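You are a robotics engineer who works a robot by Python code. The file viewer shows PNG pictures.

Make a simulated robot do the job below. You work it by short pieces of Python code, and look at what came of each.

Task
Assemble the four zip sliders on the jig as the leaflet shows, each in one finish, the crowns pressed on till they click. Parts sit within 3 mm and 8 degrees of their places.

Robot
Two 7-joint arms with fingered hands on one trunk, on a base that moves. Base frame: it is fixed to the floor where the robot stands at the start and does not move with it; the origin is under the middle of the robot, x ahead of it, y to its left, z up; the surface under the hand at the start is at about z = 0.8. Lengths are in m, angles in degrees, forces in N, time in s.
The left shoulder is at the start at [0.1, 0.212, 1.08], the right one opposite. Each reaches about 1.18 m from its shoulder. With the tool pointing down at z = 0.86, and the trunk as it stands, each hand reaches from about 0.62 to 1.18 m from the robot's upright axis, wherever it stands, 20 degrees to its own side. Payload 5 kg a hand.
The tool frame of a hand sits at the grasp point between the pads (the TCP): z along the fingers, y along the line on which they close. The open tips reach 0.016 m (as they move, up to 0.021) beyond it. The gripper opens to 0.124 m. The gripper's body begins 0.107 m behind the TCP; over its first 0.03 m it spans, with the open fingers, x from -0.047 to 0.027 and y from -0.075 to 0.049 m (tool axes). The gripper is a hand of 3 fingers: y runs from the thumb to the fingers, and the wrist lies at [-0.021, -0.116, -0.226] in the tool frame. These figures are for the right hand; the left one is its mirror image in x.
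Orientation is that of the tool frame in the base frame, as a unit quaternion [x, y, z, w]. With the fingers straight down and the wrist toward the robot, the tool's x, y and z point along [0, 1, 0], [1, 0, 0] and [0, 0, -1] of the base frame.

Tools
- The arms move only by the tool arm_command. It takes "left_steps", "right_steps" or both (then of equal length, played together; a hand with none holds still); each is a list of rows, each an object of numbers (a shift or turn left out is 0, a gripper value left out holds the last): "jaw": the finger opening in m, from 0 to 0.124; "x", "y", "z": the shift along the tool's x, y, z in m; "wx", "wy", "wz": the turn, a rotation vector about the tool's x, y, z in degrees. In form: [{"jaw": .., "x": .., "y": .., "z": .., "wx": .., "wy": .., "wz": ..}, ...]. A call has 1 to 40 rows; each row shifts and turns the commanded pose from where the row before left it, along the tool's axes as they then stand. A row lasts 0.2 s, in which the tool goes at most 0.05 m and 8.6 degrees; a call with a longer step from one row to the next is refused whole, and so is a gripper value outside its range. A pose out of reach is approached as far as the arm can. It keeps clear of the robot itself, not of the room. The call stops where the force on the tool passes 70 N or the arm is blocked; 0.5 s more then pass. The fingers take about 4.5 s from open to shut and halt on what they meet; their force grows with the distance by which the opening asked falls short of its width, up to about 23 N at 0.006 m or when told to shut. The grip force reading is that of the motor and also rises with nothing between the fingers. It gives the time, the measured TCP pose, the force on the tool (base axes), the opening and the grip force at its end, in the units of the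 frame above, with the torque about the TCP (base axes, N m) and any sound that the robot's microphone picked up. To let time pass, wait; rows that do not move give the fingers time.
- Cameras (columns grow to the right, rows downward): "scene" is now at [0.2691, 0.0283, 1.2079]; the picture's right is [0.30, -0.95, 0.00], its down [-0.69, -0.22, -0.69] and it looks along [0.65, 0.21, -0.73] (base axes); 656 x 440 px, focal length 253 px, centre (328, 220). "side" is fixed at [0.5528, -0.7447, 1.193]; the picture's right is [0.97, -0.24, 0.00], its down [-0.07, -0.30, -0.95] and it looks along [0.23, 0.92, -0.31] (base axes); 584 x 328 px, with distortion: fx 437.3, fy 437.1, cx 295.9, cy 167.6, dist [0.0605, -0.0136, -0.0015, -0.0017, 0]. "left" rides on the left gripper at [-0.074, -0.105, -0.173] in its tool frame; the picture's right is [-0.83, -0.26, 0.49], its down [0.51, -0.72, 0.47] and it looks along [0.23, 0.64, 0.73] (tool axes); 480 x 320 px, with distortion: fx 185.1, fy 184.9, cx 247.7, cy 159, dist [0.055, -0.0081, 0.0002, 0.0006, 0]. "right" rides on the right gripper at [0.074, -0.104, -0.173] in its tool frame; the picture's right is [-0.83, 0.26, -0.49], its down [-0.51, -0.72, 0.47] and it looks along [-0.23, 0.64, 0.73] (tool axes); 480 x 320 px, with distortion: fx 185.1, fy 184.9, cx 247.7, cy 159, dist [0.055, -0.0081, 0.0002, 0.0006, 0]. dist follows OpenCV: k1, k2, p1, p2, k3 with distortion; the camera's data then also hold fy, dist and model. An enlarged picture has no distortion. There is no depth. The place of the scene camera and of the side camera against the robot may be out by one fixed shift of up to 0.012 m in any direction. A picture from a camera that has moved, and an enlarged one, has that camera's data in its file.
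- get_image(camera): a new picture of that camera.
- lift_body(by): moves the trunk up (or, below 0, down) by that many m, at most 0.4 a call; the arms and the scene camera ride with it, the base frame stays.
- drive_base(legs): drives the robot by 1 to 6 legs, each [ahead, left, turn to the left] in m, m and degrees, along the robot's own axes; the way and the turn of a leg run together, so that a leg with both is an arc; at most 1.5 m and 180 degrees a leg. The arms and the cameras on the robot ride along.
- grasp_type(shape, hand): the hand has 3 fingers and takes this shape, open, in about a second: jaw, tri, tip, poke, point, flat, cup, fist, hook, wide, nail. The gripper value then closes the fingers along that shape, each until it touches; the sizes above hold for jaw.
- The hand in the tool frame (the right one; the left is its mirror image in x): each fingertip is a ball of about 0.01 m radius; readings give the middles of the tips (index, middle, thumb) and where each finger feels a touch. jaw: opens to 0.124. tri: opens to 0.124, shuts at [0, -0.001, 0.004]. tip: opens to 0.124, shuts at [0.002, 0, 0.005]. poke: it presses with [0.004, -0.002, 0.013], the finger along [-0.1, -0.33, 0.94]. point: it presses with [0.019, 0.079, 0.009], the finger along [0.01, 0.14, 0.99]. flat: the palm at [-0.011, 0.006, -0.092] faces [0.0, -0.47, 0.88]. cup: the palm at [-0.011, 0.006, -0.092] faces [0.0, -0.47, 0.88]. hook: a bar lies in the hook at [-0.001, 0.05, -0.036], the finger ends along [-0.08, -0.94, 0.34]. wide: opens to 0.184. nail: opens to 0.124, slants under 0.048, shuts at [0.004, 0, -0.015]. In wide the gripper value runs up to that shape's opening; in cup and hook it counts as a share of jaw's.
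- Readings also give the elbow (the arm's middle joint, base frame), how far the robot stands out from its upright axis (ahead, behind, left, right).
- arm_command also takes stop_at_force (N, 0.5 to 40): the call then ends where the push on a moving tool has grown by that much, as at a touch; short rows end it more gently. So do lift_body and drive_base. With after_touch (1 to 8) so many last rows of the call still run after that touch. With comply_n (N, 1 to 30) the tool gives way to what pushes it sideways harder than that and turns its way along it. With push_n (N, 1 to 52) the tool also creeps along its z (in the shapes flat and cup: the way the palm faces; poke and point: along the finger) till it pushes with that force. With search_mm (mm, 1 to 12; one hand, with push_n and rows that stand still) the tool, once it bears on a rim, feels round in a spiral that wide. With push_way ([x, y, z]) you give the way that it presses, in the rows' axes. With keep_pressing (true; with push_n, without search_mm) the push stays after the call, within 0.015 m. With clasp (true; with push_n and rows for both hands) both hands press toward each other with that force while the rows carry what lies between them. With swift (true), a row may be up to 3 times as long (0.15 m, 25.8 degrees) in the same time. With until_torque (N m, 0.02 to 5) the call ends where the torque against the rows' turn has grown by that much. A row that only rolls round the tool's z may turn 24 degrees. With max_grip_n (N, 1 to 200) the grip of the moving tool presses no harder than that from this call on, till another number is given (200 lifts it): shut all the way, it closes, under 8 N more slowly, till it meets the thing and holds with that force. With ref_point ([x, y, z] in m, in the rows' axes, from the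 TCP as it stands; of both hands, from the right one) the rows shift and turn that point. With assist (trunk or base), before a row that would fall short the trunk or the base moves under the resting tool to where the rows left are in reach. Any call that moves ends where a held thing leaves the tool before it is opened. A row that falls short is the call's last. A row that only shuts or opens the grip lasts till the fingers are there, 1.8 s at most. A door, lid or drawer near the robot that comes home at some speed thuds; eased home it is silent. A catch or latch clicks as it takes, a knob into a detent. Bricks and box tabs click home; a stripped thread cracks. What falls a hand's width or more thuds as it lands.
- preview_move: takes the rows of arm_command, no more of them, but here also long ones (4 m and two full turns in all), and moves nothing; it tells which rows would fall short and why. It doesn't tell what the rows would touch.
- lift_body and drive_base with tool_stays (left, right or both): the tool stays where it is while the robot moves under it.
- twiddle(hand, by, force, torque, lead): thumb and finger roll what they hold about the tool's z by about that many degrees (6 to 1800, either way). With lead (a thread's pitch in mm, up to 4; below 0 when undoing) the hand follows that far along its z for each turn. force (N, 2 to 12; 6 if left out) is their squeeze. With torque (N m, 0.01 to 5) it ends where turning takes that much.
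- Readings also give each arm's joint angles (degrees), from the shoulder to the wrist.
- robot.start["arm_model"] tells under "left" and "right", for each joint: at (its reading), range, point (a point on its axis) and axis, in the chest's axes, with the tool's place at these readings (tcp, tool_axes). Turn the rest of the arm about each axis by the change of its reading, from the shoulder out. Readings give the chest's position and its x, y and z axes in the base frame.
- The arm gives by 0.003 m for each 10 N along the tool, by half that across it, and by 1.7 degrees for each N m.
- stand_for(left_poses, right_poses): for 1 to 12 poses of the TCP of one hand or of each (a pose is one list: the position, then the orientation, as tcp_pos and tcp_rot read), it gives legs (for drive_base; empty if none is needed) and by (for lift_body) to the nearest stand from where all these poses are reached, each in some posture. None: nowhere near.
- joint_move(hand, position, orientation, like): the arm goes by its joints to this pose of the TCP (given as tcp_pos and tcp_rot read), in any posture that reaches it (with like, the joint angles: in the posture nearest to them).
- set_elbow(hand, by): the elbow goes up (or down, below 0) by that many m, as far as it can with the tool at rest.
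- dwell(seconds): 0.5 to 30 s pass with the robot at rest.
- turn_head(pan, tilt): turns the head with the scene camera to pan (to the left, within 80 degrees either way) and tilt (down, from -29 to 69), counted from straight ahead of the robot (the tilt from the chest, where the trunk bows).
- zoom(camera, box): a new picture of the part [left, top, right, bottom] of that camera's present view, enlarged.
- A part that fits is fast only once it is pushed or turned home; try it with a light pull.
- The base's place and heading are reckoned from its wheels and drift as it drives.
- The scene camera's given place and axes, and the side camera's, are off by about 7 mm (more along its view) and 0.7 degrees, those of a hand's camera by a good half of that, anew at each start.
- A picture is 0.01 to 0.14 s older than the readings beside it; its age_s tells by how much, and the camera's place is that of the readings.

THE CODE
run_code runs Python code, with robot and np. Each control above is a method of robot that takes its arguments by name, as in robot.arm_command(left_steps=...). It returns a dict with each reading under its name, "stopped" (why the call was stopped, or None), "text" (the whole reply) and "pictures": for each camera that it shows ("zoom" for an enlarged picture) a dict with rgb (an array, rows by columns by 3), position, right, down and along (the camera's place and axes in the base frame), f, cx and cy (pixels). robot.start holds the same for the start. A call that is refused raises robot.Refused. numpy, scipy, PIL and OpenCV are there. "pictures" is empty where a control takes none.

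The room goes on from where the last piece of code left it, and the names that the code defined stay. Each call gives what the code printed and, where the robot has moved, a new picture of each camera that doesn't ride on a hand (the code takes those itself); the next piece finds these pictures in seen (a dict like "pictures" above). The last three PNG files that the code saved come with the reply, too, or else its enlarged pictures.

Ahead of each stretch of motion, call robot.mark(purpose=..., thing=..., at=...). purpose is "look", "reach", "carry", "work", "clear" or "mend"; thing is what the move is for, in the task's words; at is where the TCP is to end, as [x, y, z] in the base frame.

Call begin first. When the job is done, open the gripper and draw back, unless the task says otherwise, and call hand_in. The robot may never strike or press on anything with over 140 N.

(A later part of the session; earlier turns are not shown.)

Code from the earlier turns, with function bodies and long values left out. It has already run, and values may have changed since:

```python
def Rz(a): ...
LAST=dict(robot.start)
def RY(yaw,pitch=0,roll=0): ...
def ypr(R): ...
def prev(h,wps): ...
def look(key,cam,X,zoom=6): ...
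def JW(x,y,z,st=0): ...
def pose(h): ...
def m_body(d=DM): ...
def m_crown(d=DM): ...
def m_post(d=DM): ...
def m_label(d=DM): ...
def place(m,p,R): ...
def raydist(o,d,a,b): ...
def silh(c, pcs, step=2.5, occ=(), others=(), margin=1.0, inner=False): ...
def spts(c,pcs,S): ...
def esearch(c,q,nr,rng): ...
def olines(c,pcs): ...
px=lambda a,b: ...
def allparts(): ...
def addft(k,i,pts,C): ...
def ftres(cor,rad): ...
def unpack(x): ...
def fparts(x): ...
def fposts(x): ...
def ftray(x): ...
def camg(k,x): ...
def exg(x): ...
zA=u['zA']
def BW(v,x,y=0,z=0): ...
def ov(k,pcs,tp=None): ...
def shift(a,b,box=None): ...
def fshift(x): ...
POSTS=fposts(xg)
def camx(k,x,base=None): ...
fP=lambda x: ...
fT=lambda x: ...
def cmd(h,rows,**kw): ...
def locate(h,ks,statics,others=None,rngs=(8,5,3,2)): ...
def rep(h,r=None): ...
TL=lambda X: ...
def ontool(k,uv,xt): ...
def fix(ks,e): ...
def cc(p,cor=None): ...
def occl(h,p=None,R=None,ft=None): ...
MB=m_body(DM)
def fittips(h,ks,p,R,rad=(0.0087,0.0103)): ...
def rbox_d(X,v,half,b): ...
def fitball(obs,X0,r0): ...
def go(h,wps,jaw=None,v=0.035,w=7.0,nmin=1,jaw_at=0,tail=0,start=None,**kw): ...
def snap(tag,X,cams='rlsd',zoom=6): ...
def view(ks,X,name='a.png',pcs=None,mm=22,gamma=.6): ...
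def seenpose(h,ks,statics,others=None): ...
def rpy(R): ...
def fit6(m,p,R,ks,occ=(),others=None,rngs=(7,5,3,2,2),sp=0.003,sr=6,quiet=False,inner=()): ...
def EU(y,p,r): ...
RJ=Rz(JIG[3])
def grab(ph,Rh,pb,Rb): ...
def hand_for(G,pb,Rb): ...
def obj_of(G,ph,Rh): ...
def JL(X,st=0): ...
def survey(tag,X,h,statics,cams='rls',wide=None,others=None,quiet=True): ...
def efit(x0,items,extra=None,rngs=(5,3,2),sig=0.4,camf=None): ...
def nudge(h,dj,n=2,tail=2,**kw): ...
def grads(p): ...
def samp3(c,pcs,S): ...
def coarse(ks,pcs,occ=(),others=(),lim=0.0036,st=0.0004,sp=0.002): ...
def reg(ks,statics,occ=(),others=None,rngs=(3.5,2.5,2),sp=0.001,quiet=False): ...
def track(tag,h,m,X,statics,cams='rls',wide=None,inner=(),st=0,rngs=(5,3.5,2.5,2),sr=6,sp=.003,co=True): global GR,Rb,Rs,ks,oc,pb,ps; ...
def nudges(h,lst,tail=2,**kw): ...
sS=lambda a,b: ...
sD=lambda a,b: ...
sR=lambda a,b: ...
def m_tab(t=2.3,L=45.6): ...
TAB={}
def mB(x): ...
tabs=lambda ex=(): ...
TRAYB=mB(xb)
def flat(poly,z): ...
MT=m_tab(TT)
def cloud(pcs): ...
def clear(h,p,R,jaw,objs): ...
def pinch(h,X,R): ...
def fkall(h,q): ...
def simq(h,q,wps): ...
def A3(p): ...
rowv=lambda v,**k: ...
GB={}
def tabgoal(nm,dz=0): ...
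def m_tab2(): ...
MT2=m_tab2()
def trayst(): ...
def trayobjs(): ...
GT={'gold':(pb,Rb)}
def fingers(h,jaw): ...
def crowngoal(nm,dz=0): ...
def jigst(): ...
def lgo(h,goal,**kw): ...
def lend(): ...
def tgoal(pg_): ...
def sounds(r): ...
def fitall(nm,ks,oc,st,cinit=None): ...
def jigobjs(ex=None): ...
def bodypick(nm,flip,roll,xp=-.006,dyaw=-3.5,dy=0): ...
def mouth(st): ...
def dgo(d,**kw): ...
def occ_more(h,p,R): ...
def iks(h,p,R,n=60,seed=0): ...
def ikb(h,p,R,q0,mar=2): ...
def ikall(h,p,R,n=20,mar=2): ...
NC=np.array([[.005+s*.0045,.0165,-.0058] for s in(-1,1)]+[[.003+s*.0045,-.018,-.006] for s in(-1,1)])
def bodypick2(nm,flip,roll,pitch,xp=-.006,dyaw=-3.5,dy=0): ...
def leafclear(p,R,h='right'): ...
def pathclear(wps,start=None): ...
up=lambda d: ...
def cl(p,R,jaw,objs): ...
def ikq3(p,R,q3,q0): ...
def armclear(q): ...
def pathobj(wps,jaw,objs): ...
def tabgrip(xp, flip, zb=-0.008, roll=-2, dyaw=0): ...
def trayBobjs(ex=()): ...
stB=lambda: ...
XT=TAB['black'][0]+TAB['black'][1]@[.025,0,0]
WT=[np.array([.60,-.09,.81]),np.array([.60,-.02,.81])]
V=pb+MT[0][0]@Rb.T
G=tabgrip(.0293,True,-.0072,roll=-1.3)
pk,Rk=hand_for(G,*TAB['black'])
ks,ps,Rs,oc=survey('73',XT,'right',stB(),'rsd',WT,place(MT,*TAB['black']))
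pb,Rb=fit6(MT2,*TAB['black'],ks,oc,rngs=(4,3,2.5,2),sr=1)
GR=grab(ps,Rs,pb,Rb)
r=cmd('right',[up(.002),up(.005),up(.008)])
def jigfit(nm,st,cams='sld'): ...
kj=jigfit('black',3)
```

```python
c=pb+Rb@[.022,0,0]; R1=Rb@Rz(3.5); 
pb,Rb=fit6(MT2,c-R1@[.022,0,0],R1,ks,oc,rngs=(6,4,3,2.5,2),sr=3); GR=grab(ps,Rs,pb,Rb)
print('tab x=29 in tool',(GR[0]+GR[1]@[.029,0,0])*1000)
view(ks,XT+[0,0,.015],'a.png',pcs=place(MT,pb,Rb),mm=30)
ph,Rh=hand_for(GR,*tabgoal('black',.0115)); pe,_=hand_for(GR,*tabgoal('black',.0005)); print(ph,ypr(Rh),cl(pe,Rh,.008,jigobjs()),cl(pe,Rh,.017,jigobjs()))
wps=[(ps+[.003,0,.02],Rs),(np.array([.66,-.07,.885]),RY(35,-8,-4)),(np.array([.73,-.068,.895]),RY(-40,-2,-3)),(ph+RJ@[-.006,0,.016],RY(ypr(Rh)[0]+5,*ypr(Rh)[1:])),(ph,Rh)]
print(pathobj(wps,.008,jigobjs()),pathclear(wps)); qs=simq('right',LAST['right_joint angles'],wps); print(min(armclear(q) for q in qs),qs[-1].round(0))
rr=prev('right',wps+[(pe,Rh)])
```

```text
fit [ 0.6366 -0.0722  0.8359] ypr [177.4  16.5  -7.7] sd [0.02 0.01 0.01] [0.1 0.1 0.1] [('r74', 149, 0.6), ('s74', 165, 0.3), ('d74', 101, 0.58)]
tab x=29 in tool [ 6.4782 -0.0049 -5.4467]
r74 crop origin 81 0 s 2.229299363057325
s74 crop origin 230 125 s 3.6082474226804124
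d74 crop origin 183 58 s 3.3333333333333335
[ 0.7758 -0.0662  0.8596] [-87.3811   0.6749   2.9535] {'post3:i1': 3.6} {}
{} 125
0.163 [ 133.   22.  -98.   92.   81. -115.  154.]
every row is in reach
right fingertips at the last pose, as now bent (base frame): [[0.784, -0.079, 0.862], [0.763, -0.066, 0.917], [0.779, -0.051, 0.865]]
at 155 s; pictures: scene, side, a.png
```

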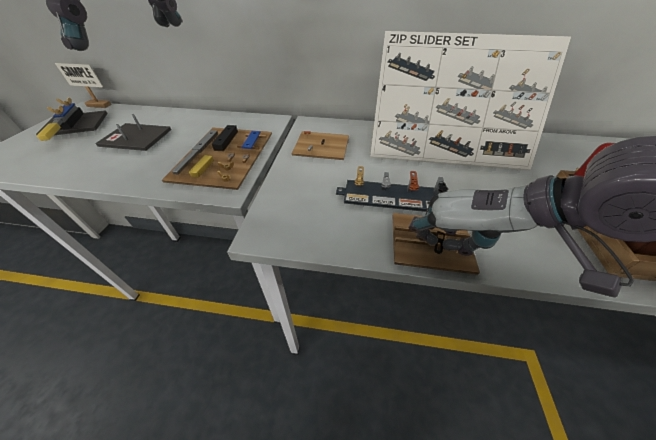

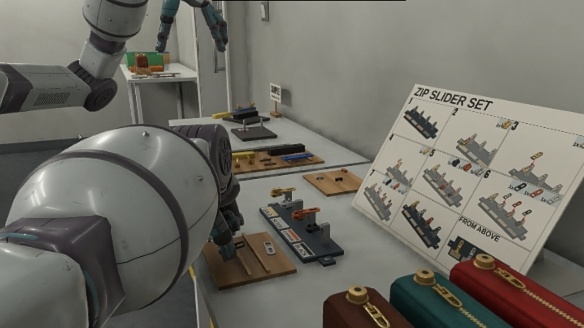

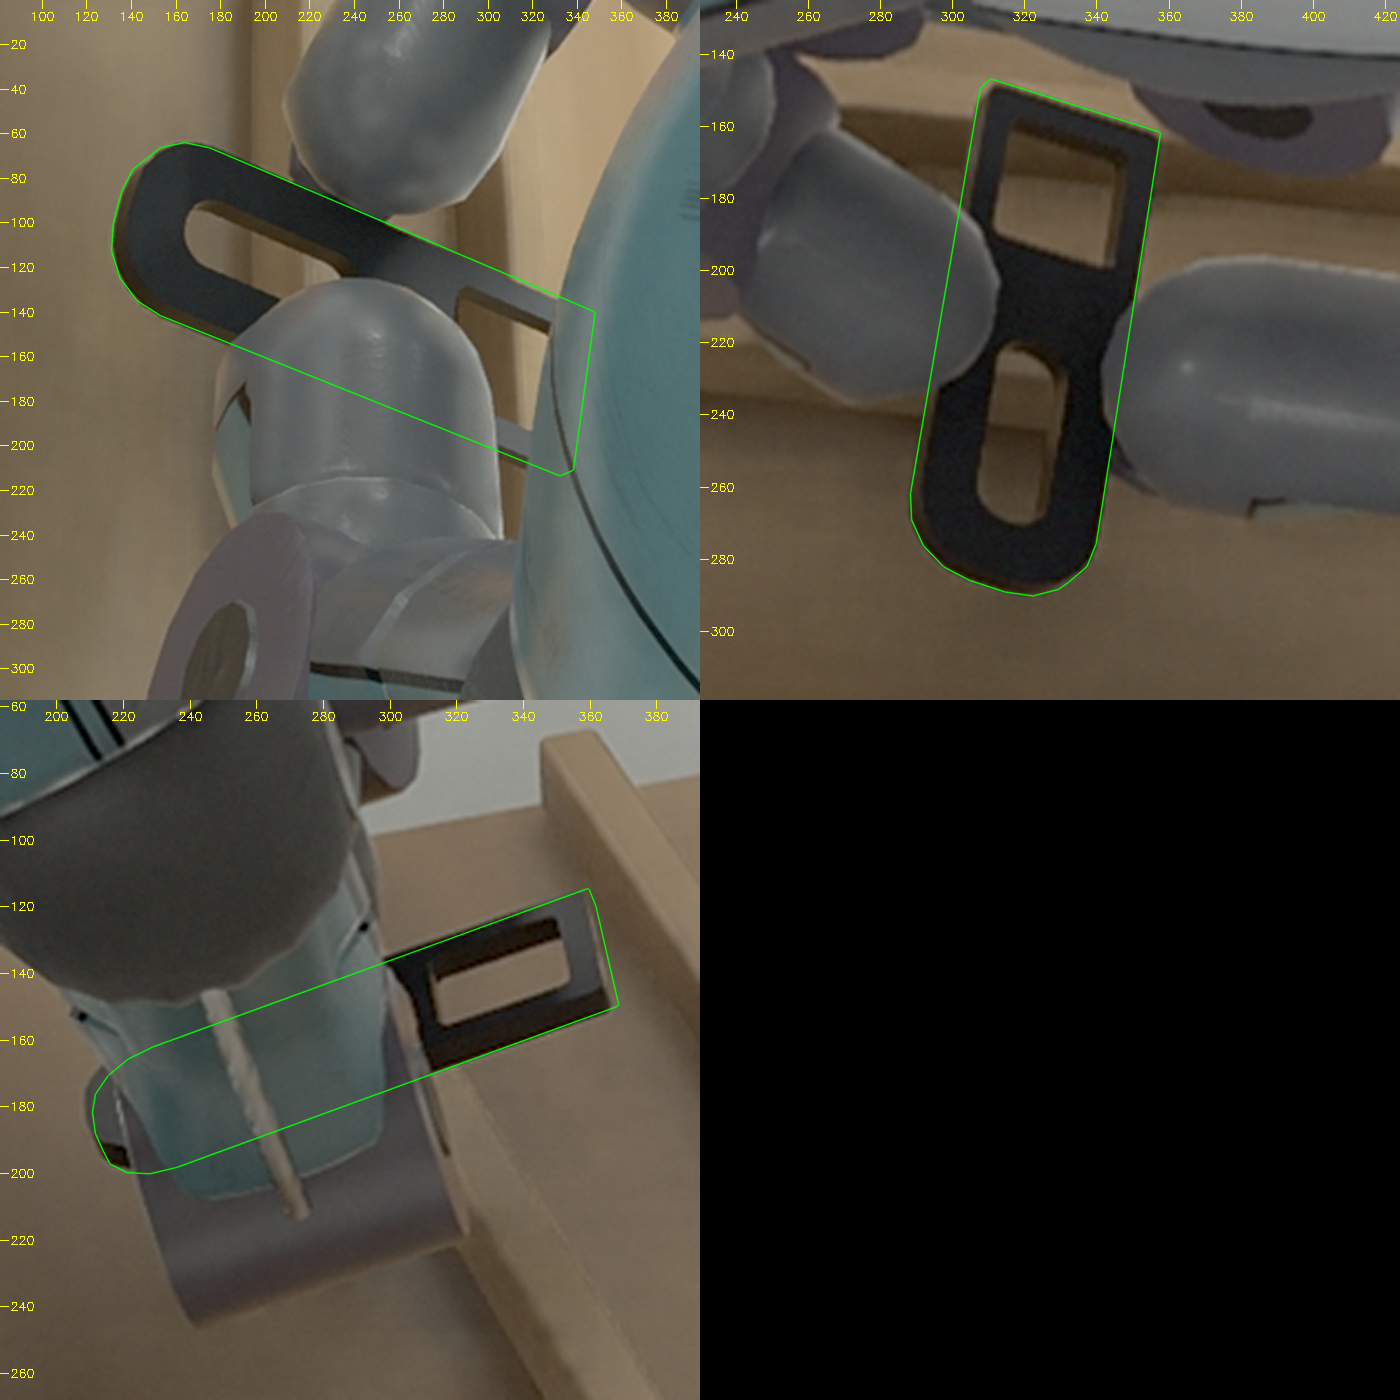

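```python
wps=[(ps+[.002,0,.014],RY(78,-13,-6)),(np.array([.64,-.07,.86]),RY(25,-6,-2)),(np.array([.69,-.068,.885]),RY(-48,-1,1)),(ph+RJ@[-.012,0,.014],RY(ypr(Rh)[0]+3,*ypr(Rh)[1:])),(ph,Rh)]
mn=pathobj(wps,.008,{**jigobjs(),**trayBobjs()}); print(mn); assert all(v>3 for v in mn.values())
r=lgo('right',wps,v=.022,w=6.5,tail=1); sounds(r)
XJ=JW(-.008,0,.006,3); WJ=[JW(-.02,-.15,-.03),JW(-.03,-.19,-.04)]
track('75','right',MT2,XJ,jigst(),cams='rlsd',wide=WJ,st=3,sr=4,rngs=(7,5,3.5,2.5,2)); lend()
print('goal',JL(tabgoal('black')[0],3),rpy(RJ.T@tabgoal('black')[1]),'tab x=29 in tool',(GR[0]+GR[1]@[.029,0,0])*1000)
view(ks,XJ,'a.png',pcs=place(MT,pb,Rb)+place(MB,*GB['black']),mm=32)
```

```text
{}
right t 160.8 stop None p [ 0.7741 -0.0615  0.8616] ypr [-87.31   0.75   2.44] F [-0.4, 0.3, -0.3] gap 0.0076 grip 5.0 
  tips [[0.0054, 0.0146, -0.0141], [-0.0127, -0.0037, -0.0687], [0.0032, -0.016, -0.0162]] q [145.2, 18.3, -114.7, 91.3, 92.8, -102.8, 154.6]
  extra {'right_touch': [[-0.0002, 0.0059, -0.0061], None, [-0.0019, -0.008, -0.0063]]}
  text: []
r reg [ 1.34  0.19 -0.93] [(87, 0.37), (223, 0.22), (102, 0.25)]
l reg [0.94 0.85 0.18] [(329, 0.23), (849, 0.22), (682, 0.25)]
s reg [-0.15  0.01  0.12] [(580, 0.1), (789, 0.1), (595, 0.09)]
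d reg [-0.07 -0.3   0.19] [(827, 0.13), (785, 0.13), (493, 0.16)]
seen [ 0.7754 -0.0613  0.8606] [-87.31   0.75   2.44]
fit [ 0.7534 -0.0642  0.8674] ypr [6.7 0.2 1.8] sd [0.02 0.02 0.03] [0.1 0.1 0.1] [('r75', 167, 0.34), ('l75', 133, 0.18), ('s75', 126, 0.18), ('d75', 119, 0.46)]
pred [-21.14   4.6   12.52] [ 0.7 -0.  -0.5] fit [-20.7    6.32  13.75] [-2.1  0.2  1.8]
move err [0.36 4.96 1.02] [-0.52 -0.02  0.06] dq [ 28.6 -40.7 -29.3 -37.5  13.4 -58.  169.7]
goal [-21.5   -0.39   0.  ] [0.6605 0.     0.    ] tab x=29 in tool [ 6.882  -0.406  -6.5421]
r75 crop origin 91 0 s 2.20125786163522
l75 crop origin 310 82 s 4.117647058823529
s75 crop origin 237 129 s 3.977272727272727
d75 crop origin 182 54 s 3.2710280373831777
at 161 s; pictures: scene, side, a.png
```

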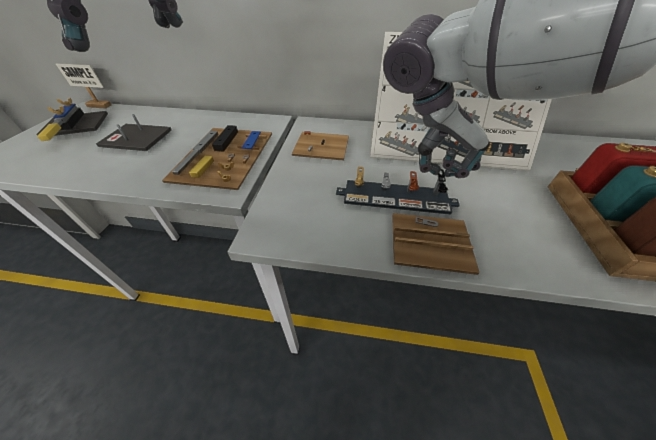

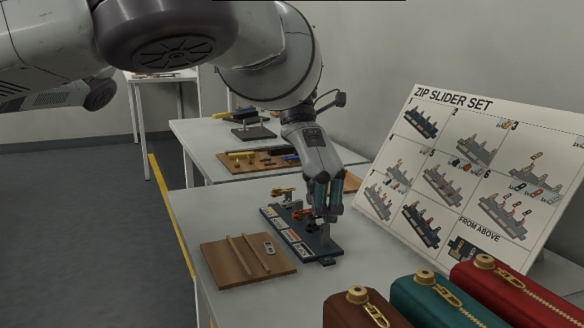

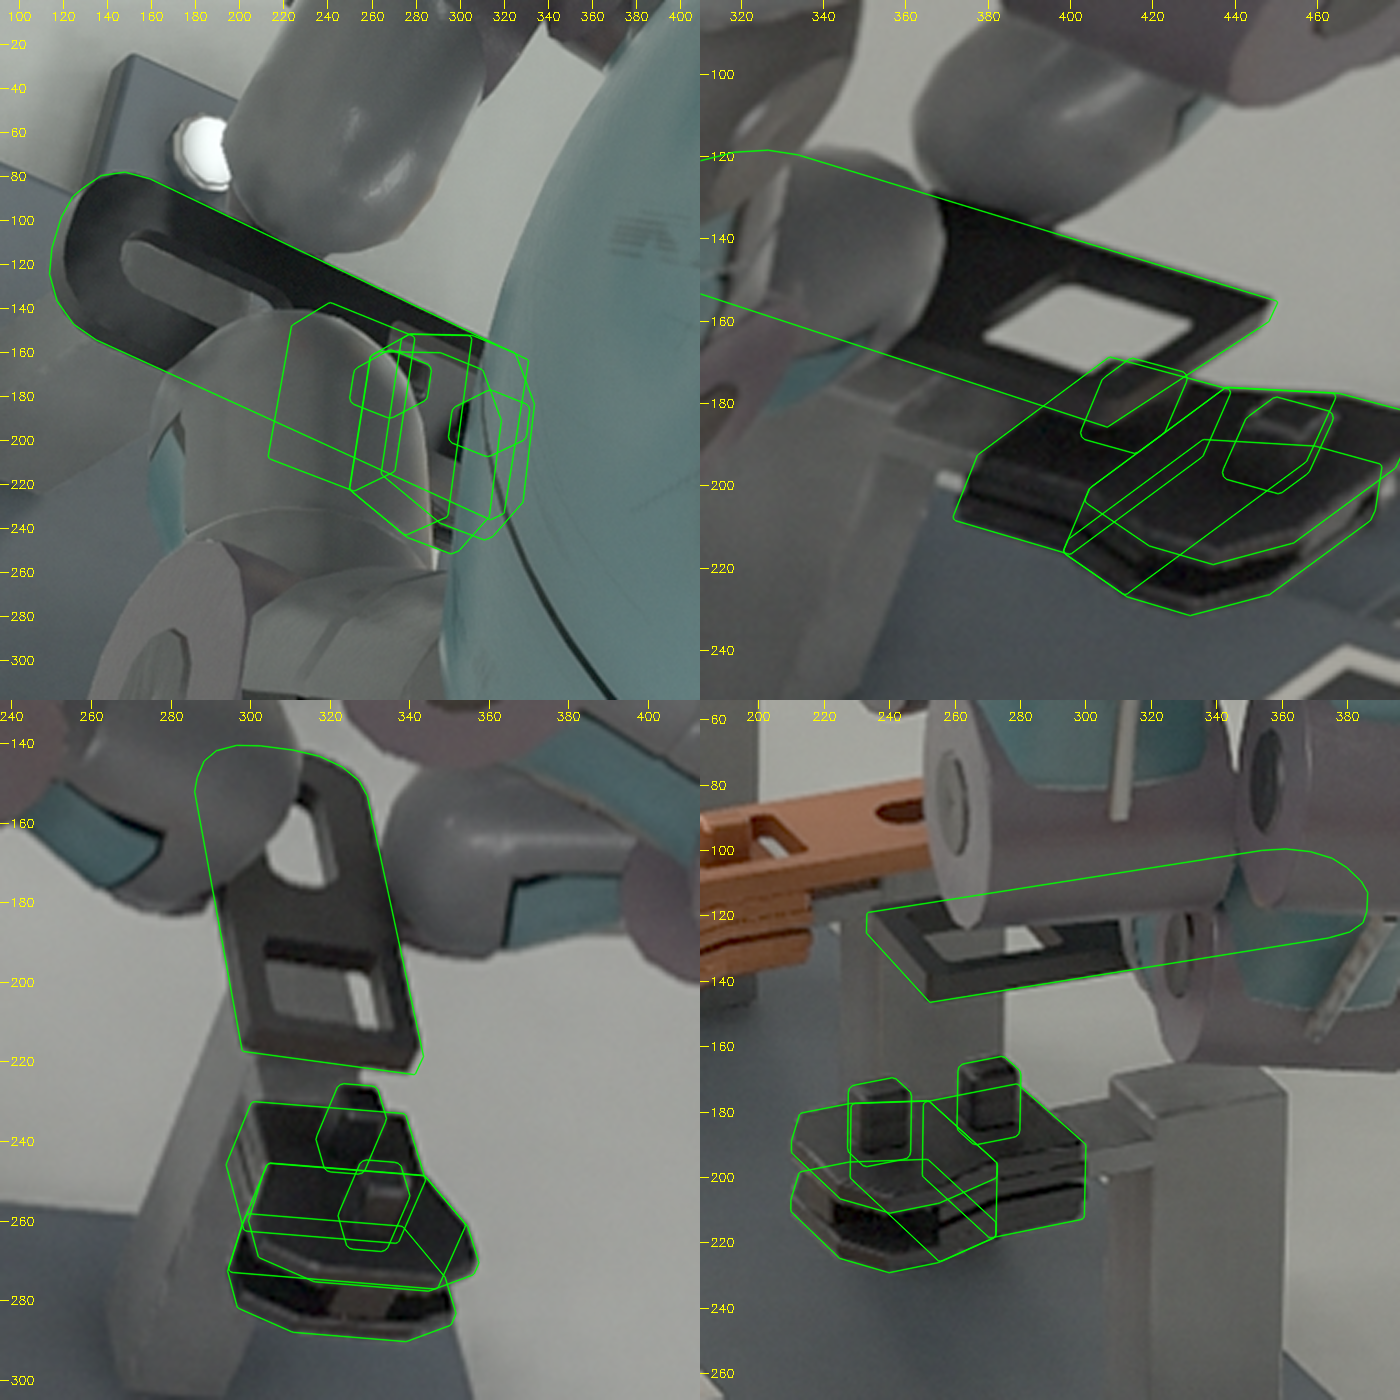

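```python
ph,Rh=hand_for(GR,*tabgoal('black',.0085))
r=lgo('right',[(ph,Rh)],v=.003,w=1.5,tail=1); sounds(r)
track('76','right',MT2,XJ,jigst(),cams='rlsd',wide=WJ,st=3,sr=4); lend()
print('tab x=29 in tool',(GR[0]+GR[1]@[.029,0,0])*1000)
pe,Re=hand_for(GR,*tabgoal('black',.0005)); print(cl(pe,Re,.008,jigobjs()),cl(pe,Re,.017,jigobjs()))
view(ks,XJ,'a.png',pcs=place(MT,pb,Rb),mm=32)
```

```text
right t 161.9 stop None p [ 0.7743 -0.0686  0.8554] ypr [-84.95   1.16   0.81] F [0.2, 0.3, -0.2] gap 0.0076 grip 4.4 
  tips [[0.0054, 0.0146, -0.0141], [-0.0127, -0.0037, -0.0687], [0.0032, -0.016, -0.0162]] q [145.3, 18.6, -115.6, 92.6, 90.6, -102.5, 153.1]
  extra {'right_touch': [[0.0007, 0.0058, -0.0055], None, [-0.0019, -0.0081, -0.0058]]}
  text: []
r reg [1.81 0.32 0.44] [(103, 0.25), (245, 0.29), (126, 0.37)]
l reg [1.06 0.75 0.13] [(317, 0.21), (833, 0.22), (668, 0.24)]
s reg [-0.16  0.04  0.16] [(576, 0.1), (783, 0.1), (590, 0.09)]
d reg [-0.07 -0.3   0.19] [(791, 0.13), (751, 0.14), (487, 0.15)]
seen [ 0.7761 -0.0683  0.8558] [-84.95   1.16   0.81]
fit [ 0.7542 -0.072   0.8622] ypr [ 9.1 -0.1  0.3] sd [0.02 0.02 0.03] [0.1 0.1 0.1] [('r76', 167, 0.37), ('l76', 131, 0.22), ('s76', 128, 0.24), ('d76', 120, 0.41)]
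pred [-21.09  -1.47   8.82] [ 0.3 -0.1  0.1] fit [-21.1   -1.54   8.58] [ 0.3 -0.1  0.3]
move err [ 0.42 -1.2   0.35] [ 0.13 -0.08 -0.37] dq [ 0.1  0.3 -0.9  1.3 -2.2  0.3 -1.5]
tab x=29 in tool [ 6.87   -0.3353 -6.3447]
{'post3:i1': 3.4, 'post3:t1': 4.0} {}
r76 crop origin 88 0 s 2.1875
l76 crop origin 310 81 s 4.117647058823529
s76 crop origin 237 129 s 3.977272727272727
d76 crop origin 182 54 s 3.2710280373831777
at 162 s; pictures: scene, side, a.png
```

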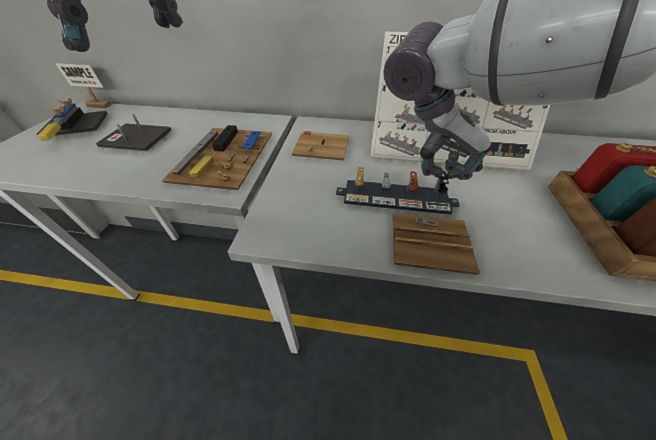

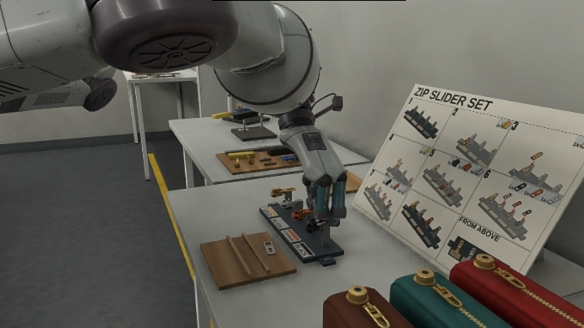

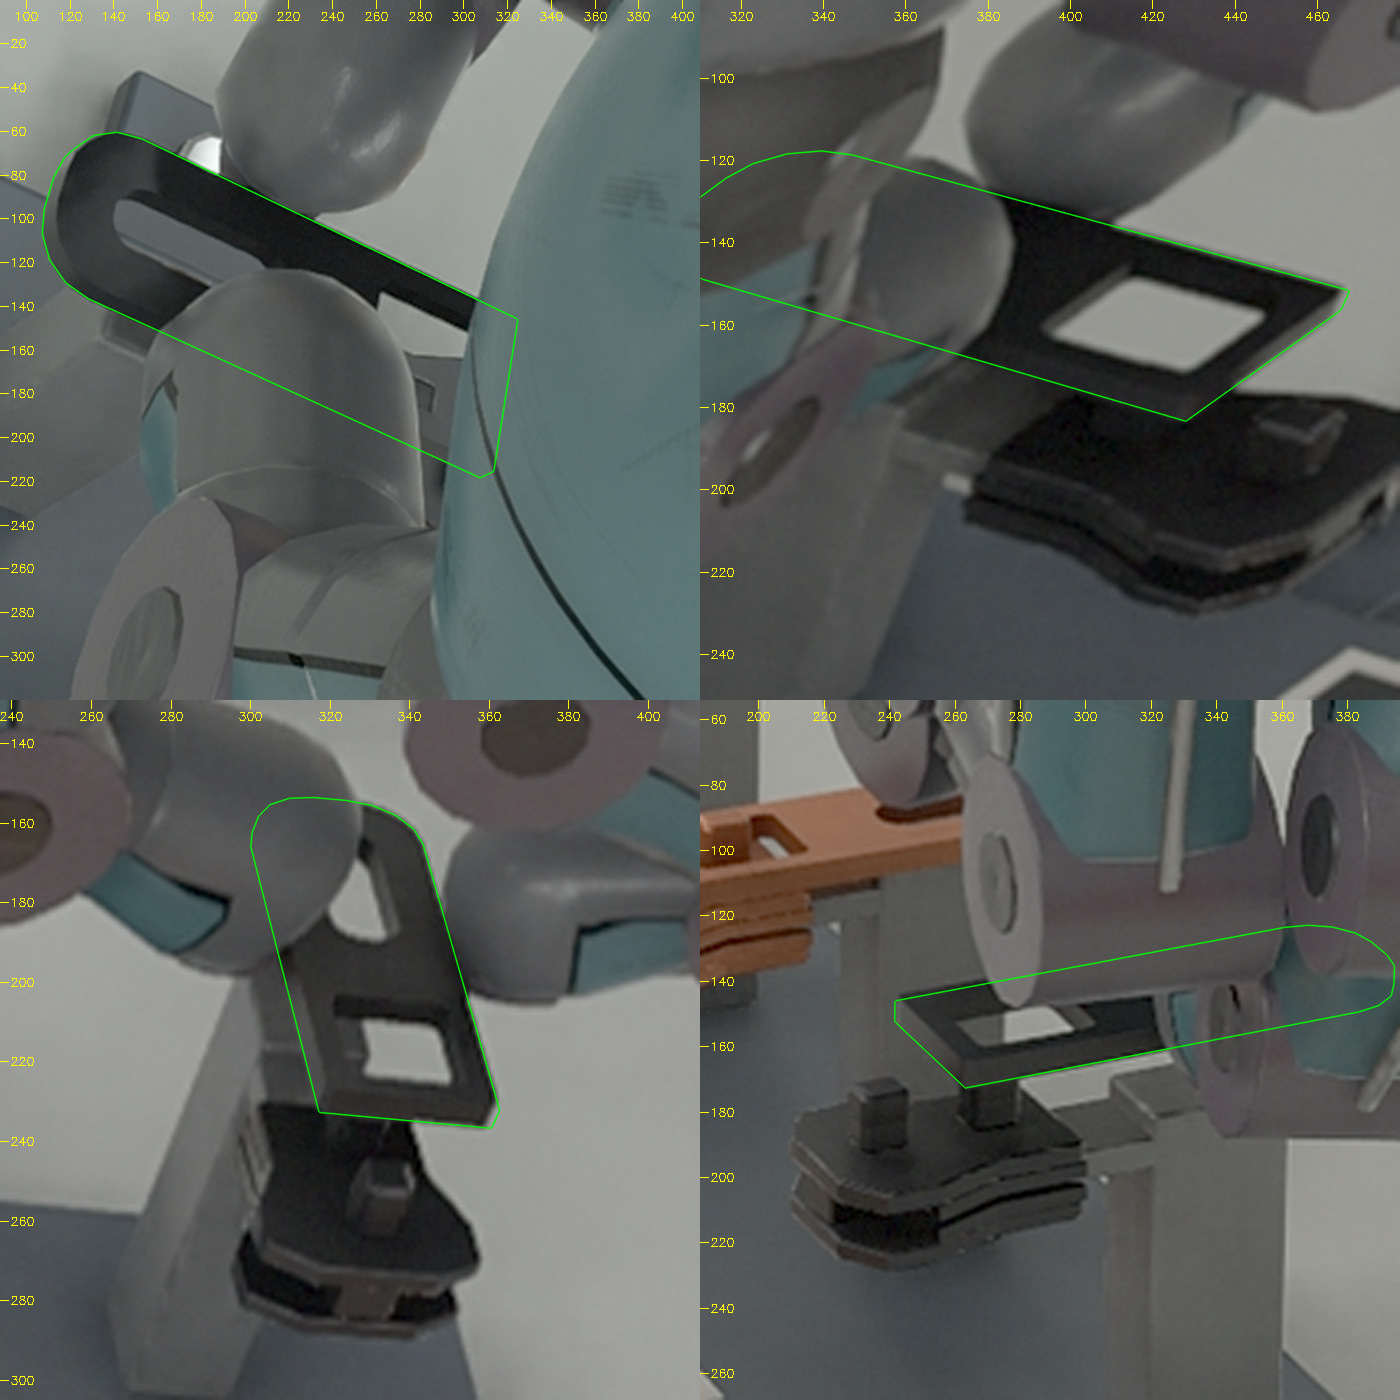

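```python
r=nudges('right',[(-.4,.9,-1.6),(0,.25,-2.4),(0,0,-2.2),(0,0,-1.4)],tail=2,stop_at_force=3); sounds(r)
XJ=JW(-.008,0,.002,3)
track('77','right',MT2,XJ,jigst(),cams='rlsd',wide=WJ,st=3,sr=3,co=False)
view(ks,XJ,'a.png',pcs=place(MT,pb,Rb),mm=32)
```

```text
right t 163.3 stop None p [ 0.7755 -0.0674  0.847 ] ypr [-84.94   1.23   0.79] F [0.9, -0.1, 0.9] gap 0.0076 grip 5.2 
  tips [[0.0054, 0.0146, -0.0141], [-0.0127, -0.0037, -0.0687], [0.0032, -0.016, -0.0162]] q [144.6, 18.4, -115.7, 92.5, 90.2, -102.2, 153.5]
  extra {'right_mean force': [0.14, 0.28, -0.15], 'right_touch': [[-0.0001, 0.0056, -0.0062], None, [-0.002, -0.0072, -0.0063]]}
  text: []
r reg [0.41 0.29 0.07] [(74, 0.28), (230, 0.23), (112, 0.23)]
l reg [0.88 0.93 0.38] [(342, 0.23), (821, 0.23), (652, 0.21)]
s reg [-0.1  -0.02  0.13] [(570, 0.1), (764, 0.1), (572, 0.09)]
d reg [-0.1  -0.43  0.26] [(733, 0.14), (718, 0.13), (468, 0.15)]
seen [ 0.7759 -0.0671  0.8471] [-84.94   1.23   0.79]
fit [ 0.7541 -0.0707  0.8539] ypr [ 9.4 -0.4  0.7] sd [0.02 0.02 0.03] [0.1 0.1 0.1] [('r77', 167, 0.34), ('l77', 122, 0.27), ('s77', 124, 0.3), ('d77', 116, 0.85)]
pred [-21.21  -0.29  -0.15] [ 0.3 -0.2  0.3] fit [-21.01  -0.22   0.27] [ 0.6 -0.4  0.7]
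r77 crop origin 84 0 s 2.1875
l77 crop origin 310 79 s 4.117647058823529
s77 crop origin 240 132 s 3.977272727272727
d77 crop origin 182 54 s 3.2710280373831777
at 163 s; pictures: scene, side, a.png
```

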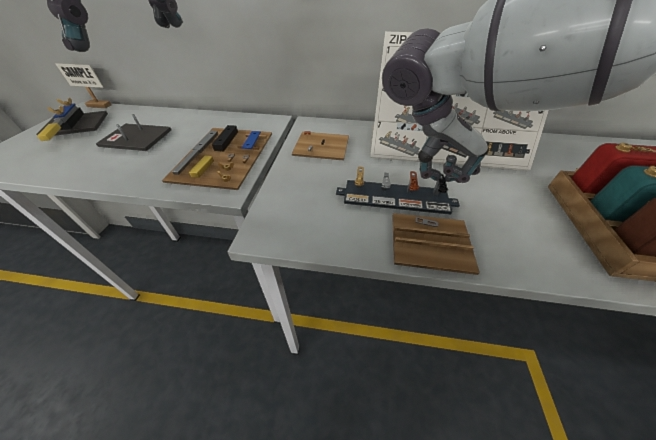

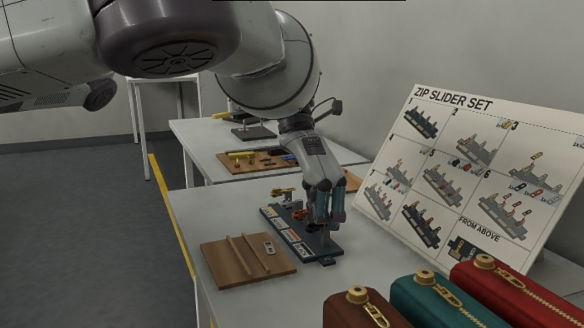

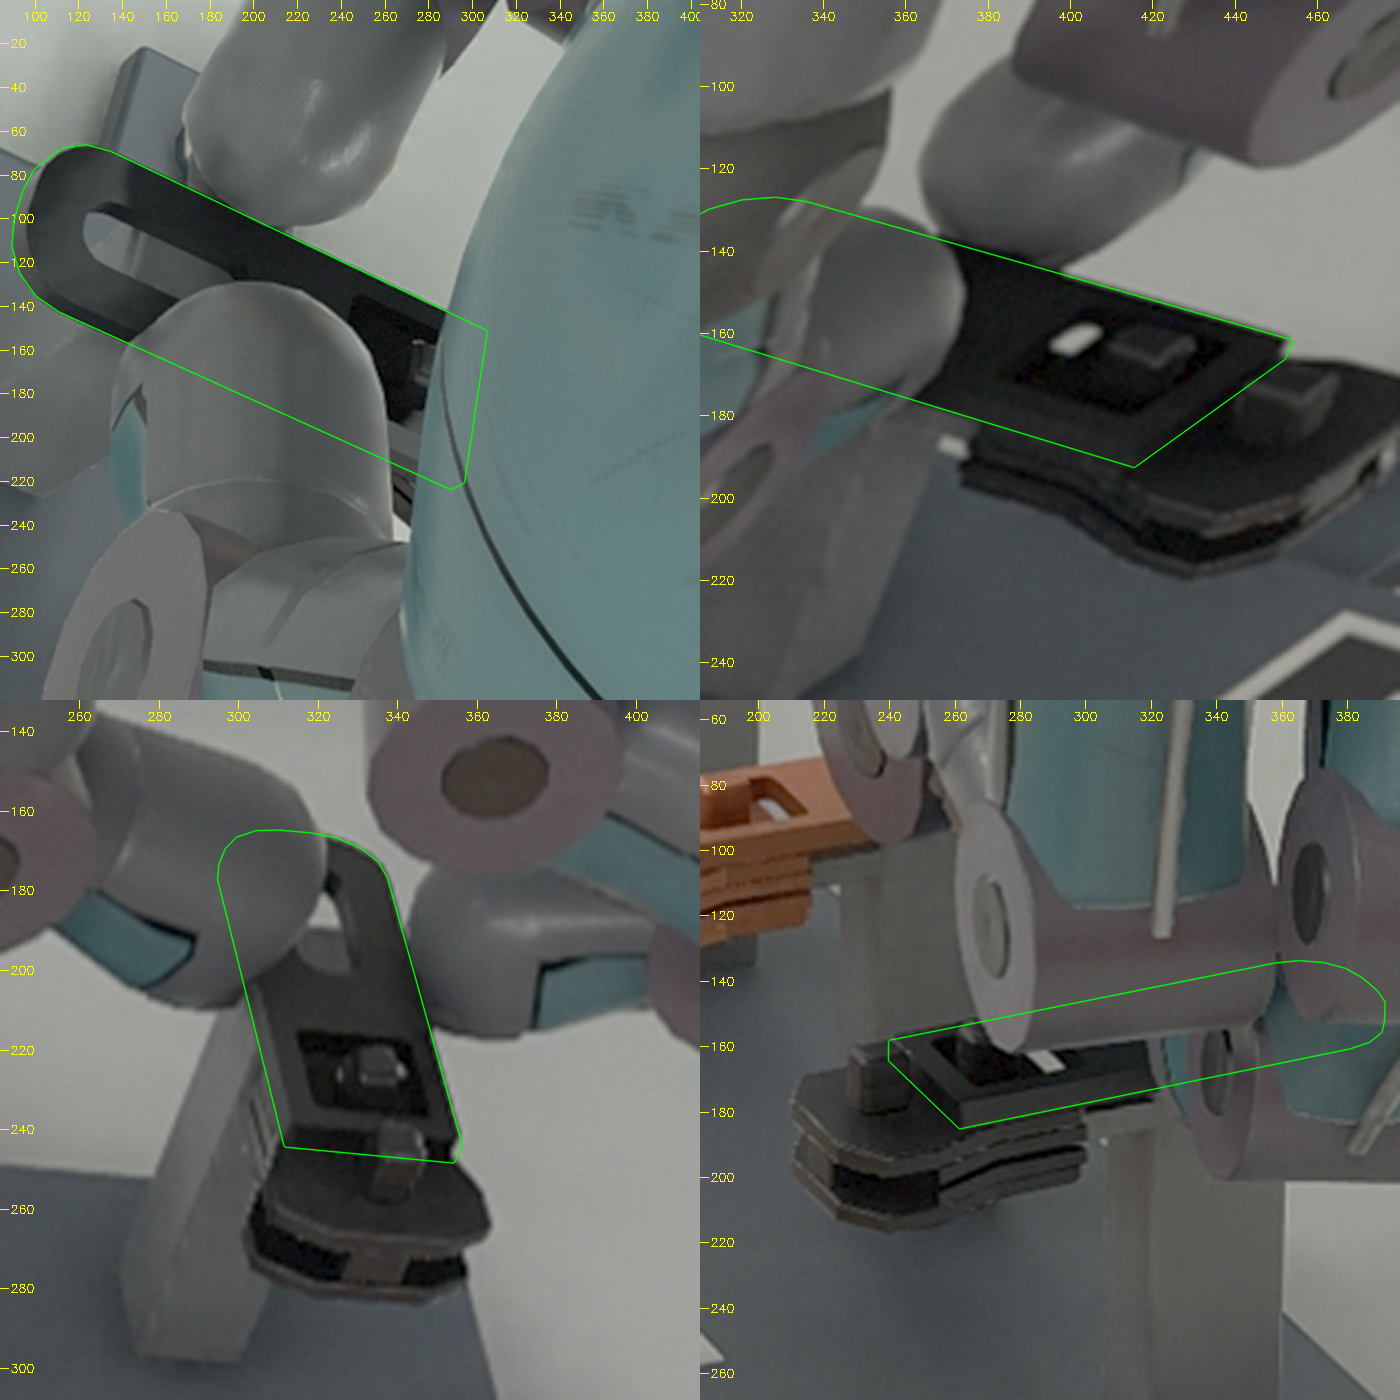

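```python
GT['black']=(pb,Rb)
ts=TAB['silver']; Rk=RY(rpy(ts[1])[0],0,-1.5); pk=ts[0]+ts[1]@[.02275,0,0]-Rk@[.002,-.0008,-.006]
p1=ps+[0,0,.022]
wps=[(p1+[-.005,0,.01],Rs),(np.array([.715,-.058,.877]),RY(-89,0,-1)),(pk+[0,0,.04],Rk),(pk+[0,0,.02],Rk)]
rr=prev('right',wps+[(pk,Rk)]); assert 'every row' in rr['text']
robot.mark(purpose='clear',thing='black pull tab',at=A3(p1))
r=cmd('right',[{'jaw':.016},up(.004),up(.008),up(.010)]); sounds(r); ps=p1
assert r['stopped'] is None and 'right_touch' not in r
mn=pathobj(wps,.044,jigobjs()); print(mn); assert all(v>4 for v in mn.values())
robot.mark(purpose='reach',thing='silver pull tab',at=A3(pk))
r=lgo('right',wps,v=.018,w=7,tail=1,jaw=.044); sounds(r)
GT['silver']=None
XT=ts[0]+ts[1]@[.02275,0,0.005]; WT=[np.array([.68,-.09,.81]),np.array([.70,-.03,.81])]
ks,ps,Rs,oc=survey('78',XT,'right',stB()+POSTS,'rsdl',WT,place(MT,*ts)); lend()
pb,Rb=fit6(MT2,*ts,ks,oc,rngs=(5,3.5,2.5,2),sr=1)
view(ks,XT+[0,0,.01],'a.png',pcs=TRAYB[1:]+place(MT,pb,Rb),mm=50)
```

```text
every row is in reach
right fingertips at the last pose, as now bent (base frame): [[0.686, -0.069, 0.818], [0.668, -0.049, 0.873], [0.684, -0.039, 0.819]]
right t 165.4 stop None p [ 0.7746 -0.0673  0.8685] ypr [-84.82   1.24   0.84] F [-1.1, 0.1, 1.1] gap 0.0157 grip 0.1 
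  tips [[0.0048, 0.018, -0.0144], [-0.0137, -0.0055, -0.0566], [0.0024, -0.019, -0.0161]] q [145.8, 18.7, -114.7, 92.6, 90.9, -103.5, 152.8]
  text: []
{}
right t 167.3 stop None p [ 0.6784 -0.0552  0.8227] ypr [-90.22  -0.06  -1.39] F [-0.3, 0.0, 0.1] gap 0.0439 grip 0.1 
  tips [[0.0033, 0.0322, -0.0149], [-0.0137, -0.0055, -0.0566], [0.0019, -0.0321, -0.0159]] q [147.0, 16.9, -119.1, 103.8, 98.3, -101.8, 169.2]
  text: []
r reg [1.41 0.59 1.1 ] [(218, 0.17), (379, 0.23), (446, 0.15)]
s reg [ 0.62 -0.06 -0.45] [(459, 0.16), (334, 0.19), (546, 0.17)]
d reg [ 0.18  0.37 -0.24] [(443, 0.37), (451, 0.43), (531, 0.27)]
l reg [0.92 0.85 0.19] [(727, 0.19), (649, 0.21), (752, 0.27)]
seen [ 0.6798 -0.0546  0.8238] [-90.22  -0.06  -1.39]
move err [-0.41 -0.76  0.31] [0.12 0.04 0.41] dq [ 1.2 -1.8 -4.4 11.2  7.4  1.7 16.4]
fit [ 0.6818 -0.0261  0.808 ] ypr [-91.2   0.7   0.9] sd [0.14 0.29 0.15] [0.6 0.9 0.6] [('r78', 146, 0.89), ('s78', 169, 0.56), ('d78', 72, 0.83), ('l78', 5, 1.01)]
r78 crop origin 108 0 s 2.1875
s78 crop origin 189 58 s 2.413793103448276
d78 crop origin 131 0 s 2.1875
l78 crop origin 196 4 s 2.464788732394366
at 167 s; pictures: scene, side, a.png
```

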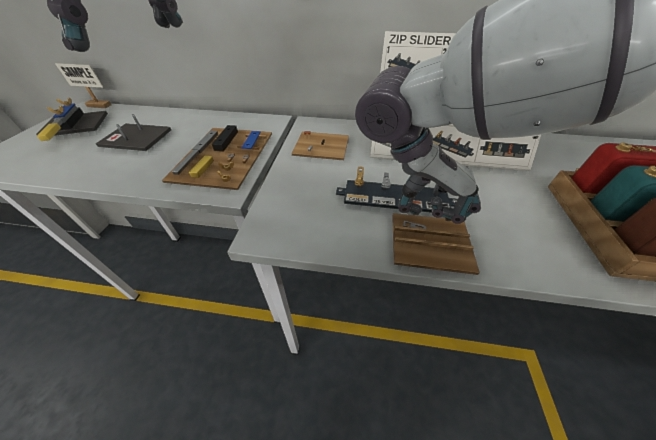

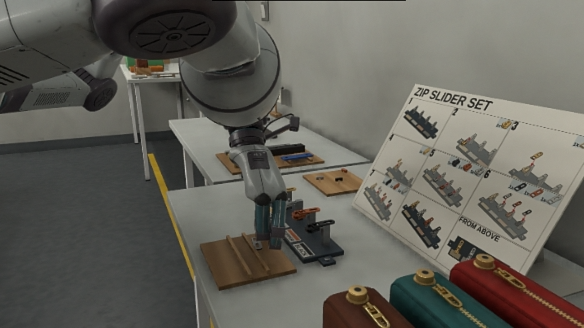

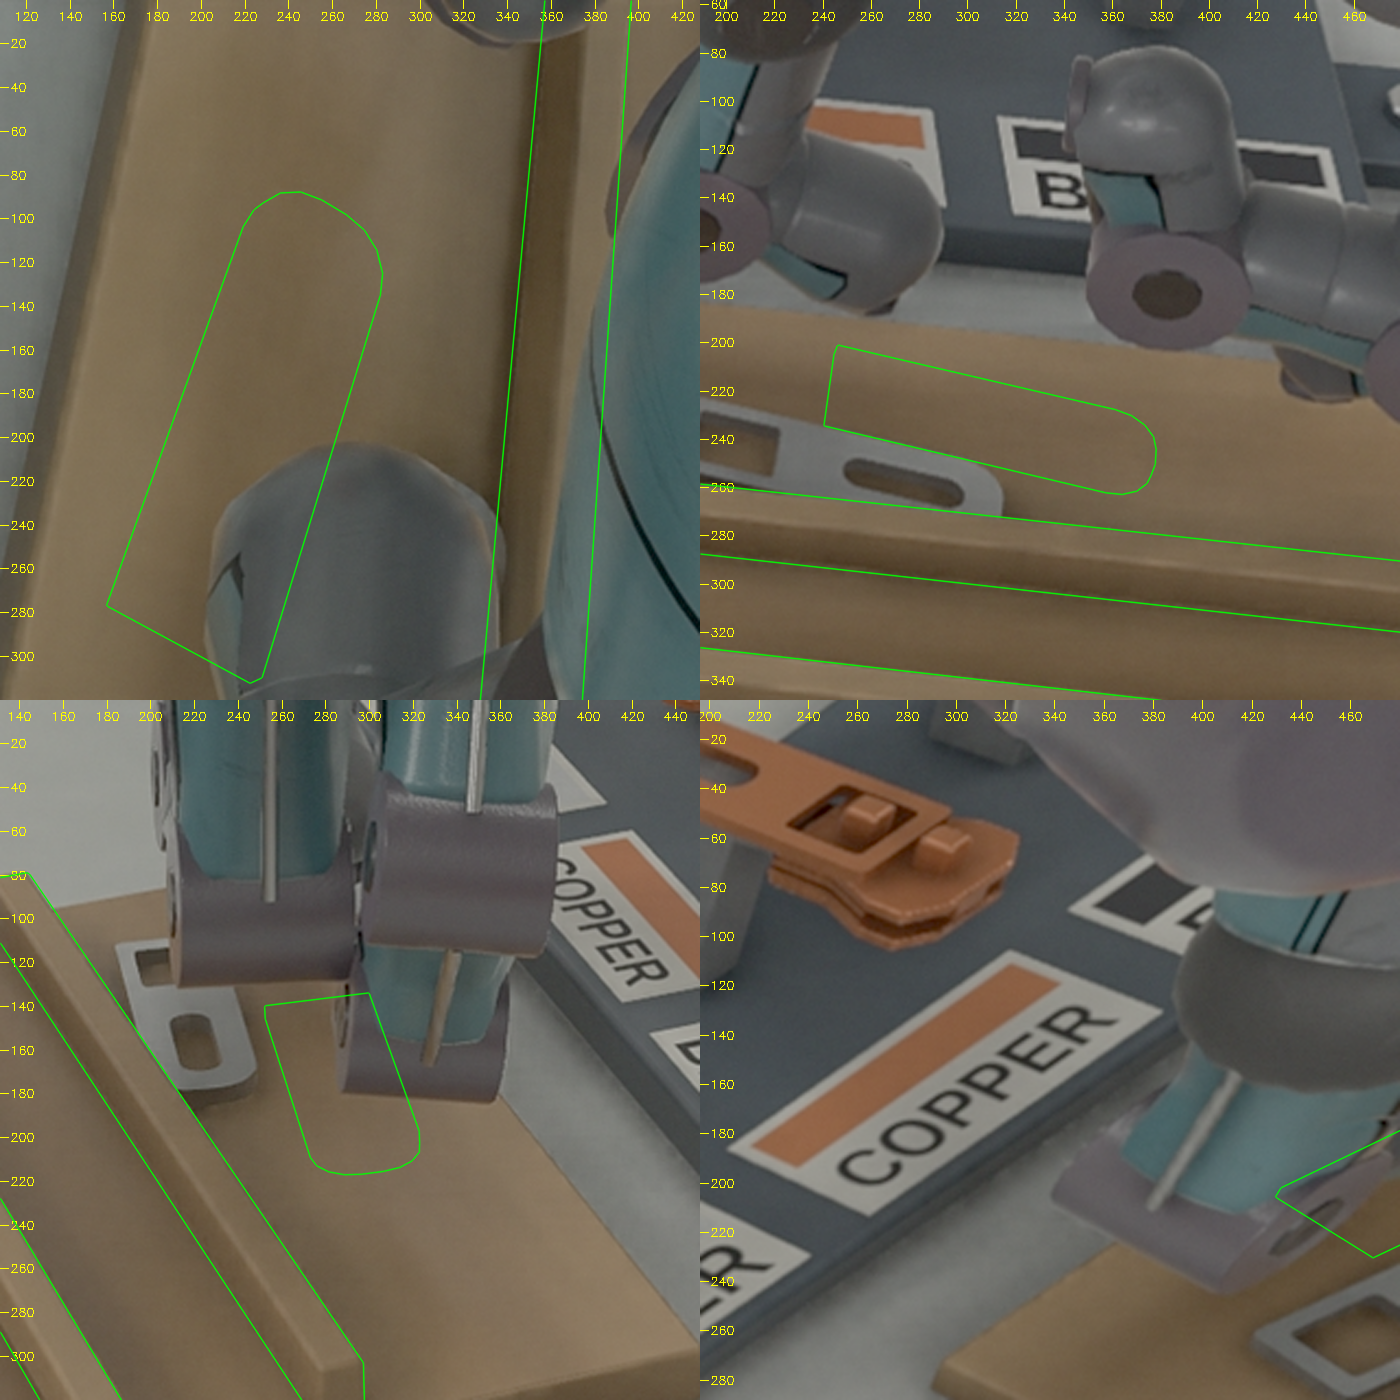

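```python
print(r['text'])
XT=np.array([.667,-.03,.812]); WT=[np.array([.68,-.09,.81]),np.array([.70,-.03,.81])]
p0=np.array([.667,-.008,zA]); R0=Rz(-90)
ks,ps,Rs,oc=survey('79',XT,'right',stB()+POSTS,'rsd',WT,place(MT,p0,R0))
k2=ks[1:]
for i in range(2): p0=p0+coarse(k2,place(MT2,p0,R0),oc)*[1,1,0]
pb,Rb=fit6(MT2,p0,R0,k2,oc,others=TRAYB[2:],rngs=(7,5,3.5,2.5,2),sr=3)
view(ks,XT,'a.png',pcs=TRAYB[1:]+place(MT,pb,Rb),mm=40)
kj=jigfit('black',3); view(kj,JW(-.005,0,0,3),'b.png',pcs=place(MT,*GT['black']),mm=35); jigfit('copper',2)
```

```text
t: 167.3
left_tcp_pos: [0.5841, 0.4014, 1.1367]
left_tcp_rot: [0.707, 0.707, 0.0, 0.0]
left_ft_force: [-0.8, -0.5, -0.2]
left_torque: [-0.02, 0.02, -0.01]
left_finger_gap: 0.1235
left_grip_force: 0.0
left_shape: jaw
left_fingertips: [[-0.0095, 0.0716, 0.0034], [0.0159, 0.071, 0.0052], [-0.0002, -0.0713, 0.0022]]
left_joint angles: [98.8, 65.9, -12.5, 122.2, 78.5, -113.6, 37.8]
left_elbow: [0.295, 0.6477, 1.0186]
right_tcp_pos: [0.6782, -0.0554, 0.8226]
right_tcp_rot: [1.0, -0.001, -0.002, 0.011]
right_ft_force: [-0.3, 0.0, 0.1]
right_torque: [0.0, 0.02, 0.02]
right_finger_gap: 0.0439
right_grip_force: 0.1
right_shape: nail
right_fingertips: [[0.0033, 0.0322, -0.0149], [-0.0137, -0.0055, -0.0566], [0.0019, -0.0321, -0.0159]]
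right_joint angles: [147.0, 16.9, -119.1, 103.8, 98.3, -101.8, 169.2]
right_elbow: [0.5427, -0.3186, 1.2277]
right joints allow a turn about the tool's z of: [20.0, -140.0]
trunk travel left (down, up): [-0.27, 0.293]
robot x, y, heading: [0.0013, 0.0009, 0.3]
stands out: [0.771, 0.298, 0.741, 0.403]
chest position: [0.0854, -0.0001, 1.0941]
chest axes: [[0.8049, 0.0, -0.5934], [0.0, 1.0, 0.0001], [0.5934, -0.0001, 0.8049]]
head pan, tilt: [17.5, 46.6]
r reg [1.41 0.57 1.09] [(120, 0.12), (379, 0.22), (452, 0.13)]
s reg [ 0.49 -0.03 -0.32] [(474, 0.14), (333, 0.2), (541, 0.18)]
d reg [ 0.17  0.2  -0.22] [(402, 0.44), (462, 0.52), (530, 0.28)]
seen [ 0.6798 -0.0546  0.8237] [-90.22  -0.06  -1.39]
fit [ 0.664  -0.0053  0.8092] ypr [-92.3  -0.4   0.1] sd [0.02 0.02 0.02] [0.1 0.2 0.1] [('s79', 189, 0.16), ('d79', 116, 0.51)]
r79 crop origin 86 0 s 2.1875
s79 crop origin 210 104 s 3.0434782608695654
d79 crop origin 159 36 s 2.6923076923076925
black body [-7.94 -0.62 -7.57] [ 0.2 -0.6 -0.2] [(49, 0.38), (26, 0.64), (73, 0.35)]
  tab [-21.47  -0.82   0.57] [ 1.3 -0.2  1.7] [(42, 0.69), (87, 0.88), (201, 0.09)]
sj crop origin 229 112 s 3.6842105263157894
lj crop origin 293 67 s 3.8043478260869565
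dj crop origin 193 42 s 2.9914529914529915
copper body [-8.1   0.24 -7.88] [-0.7  0.1 -0.4] [(71, 0.26), (67, 0.18)]
  tab [-21.3    0.65   0.51] [-0.4  0.3  1.3] [(19, 1.16), (209, 0.43), (192, 0.28)]
at 167 s; pictures: a.png, b.png
```

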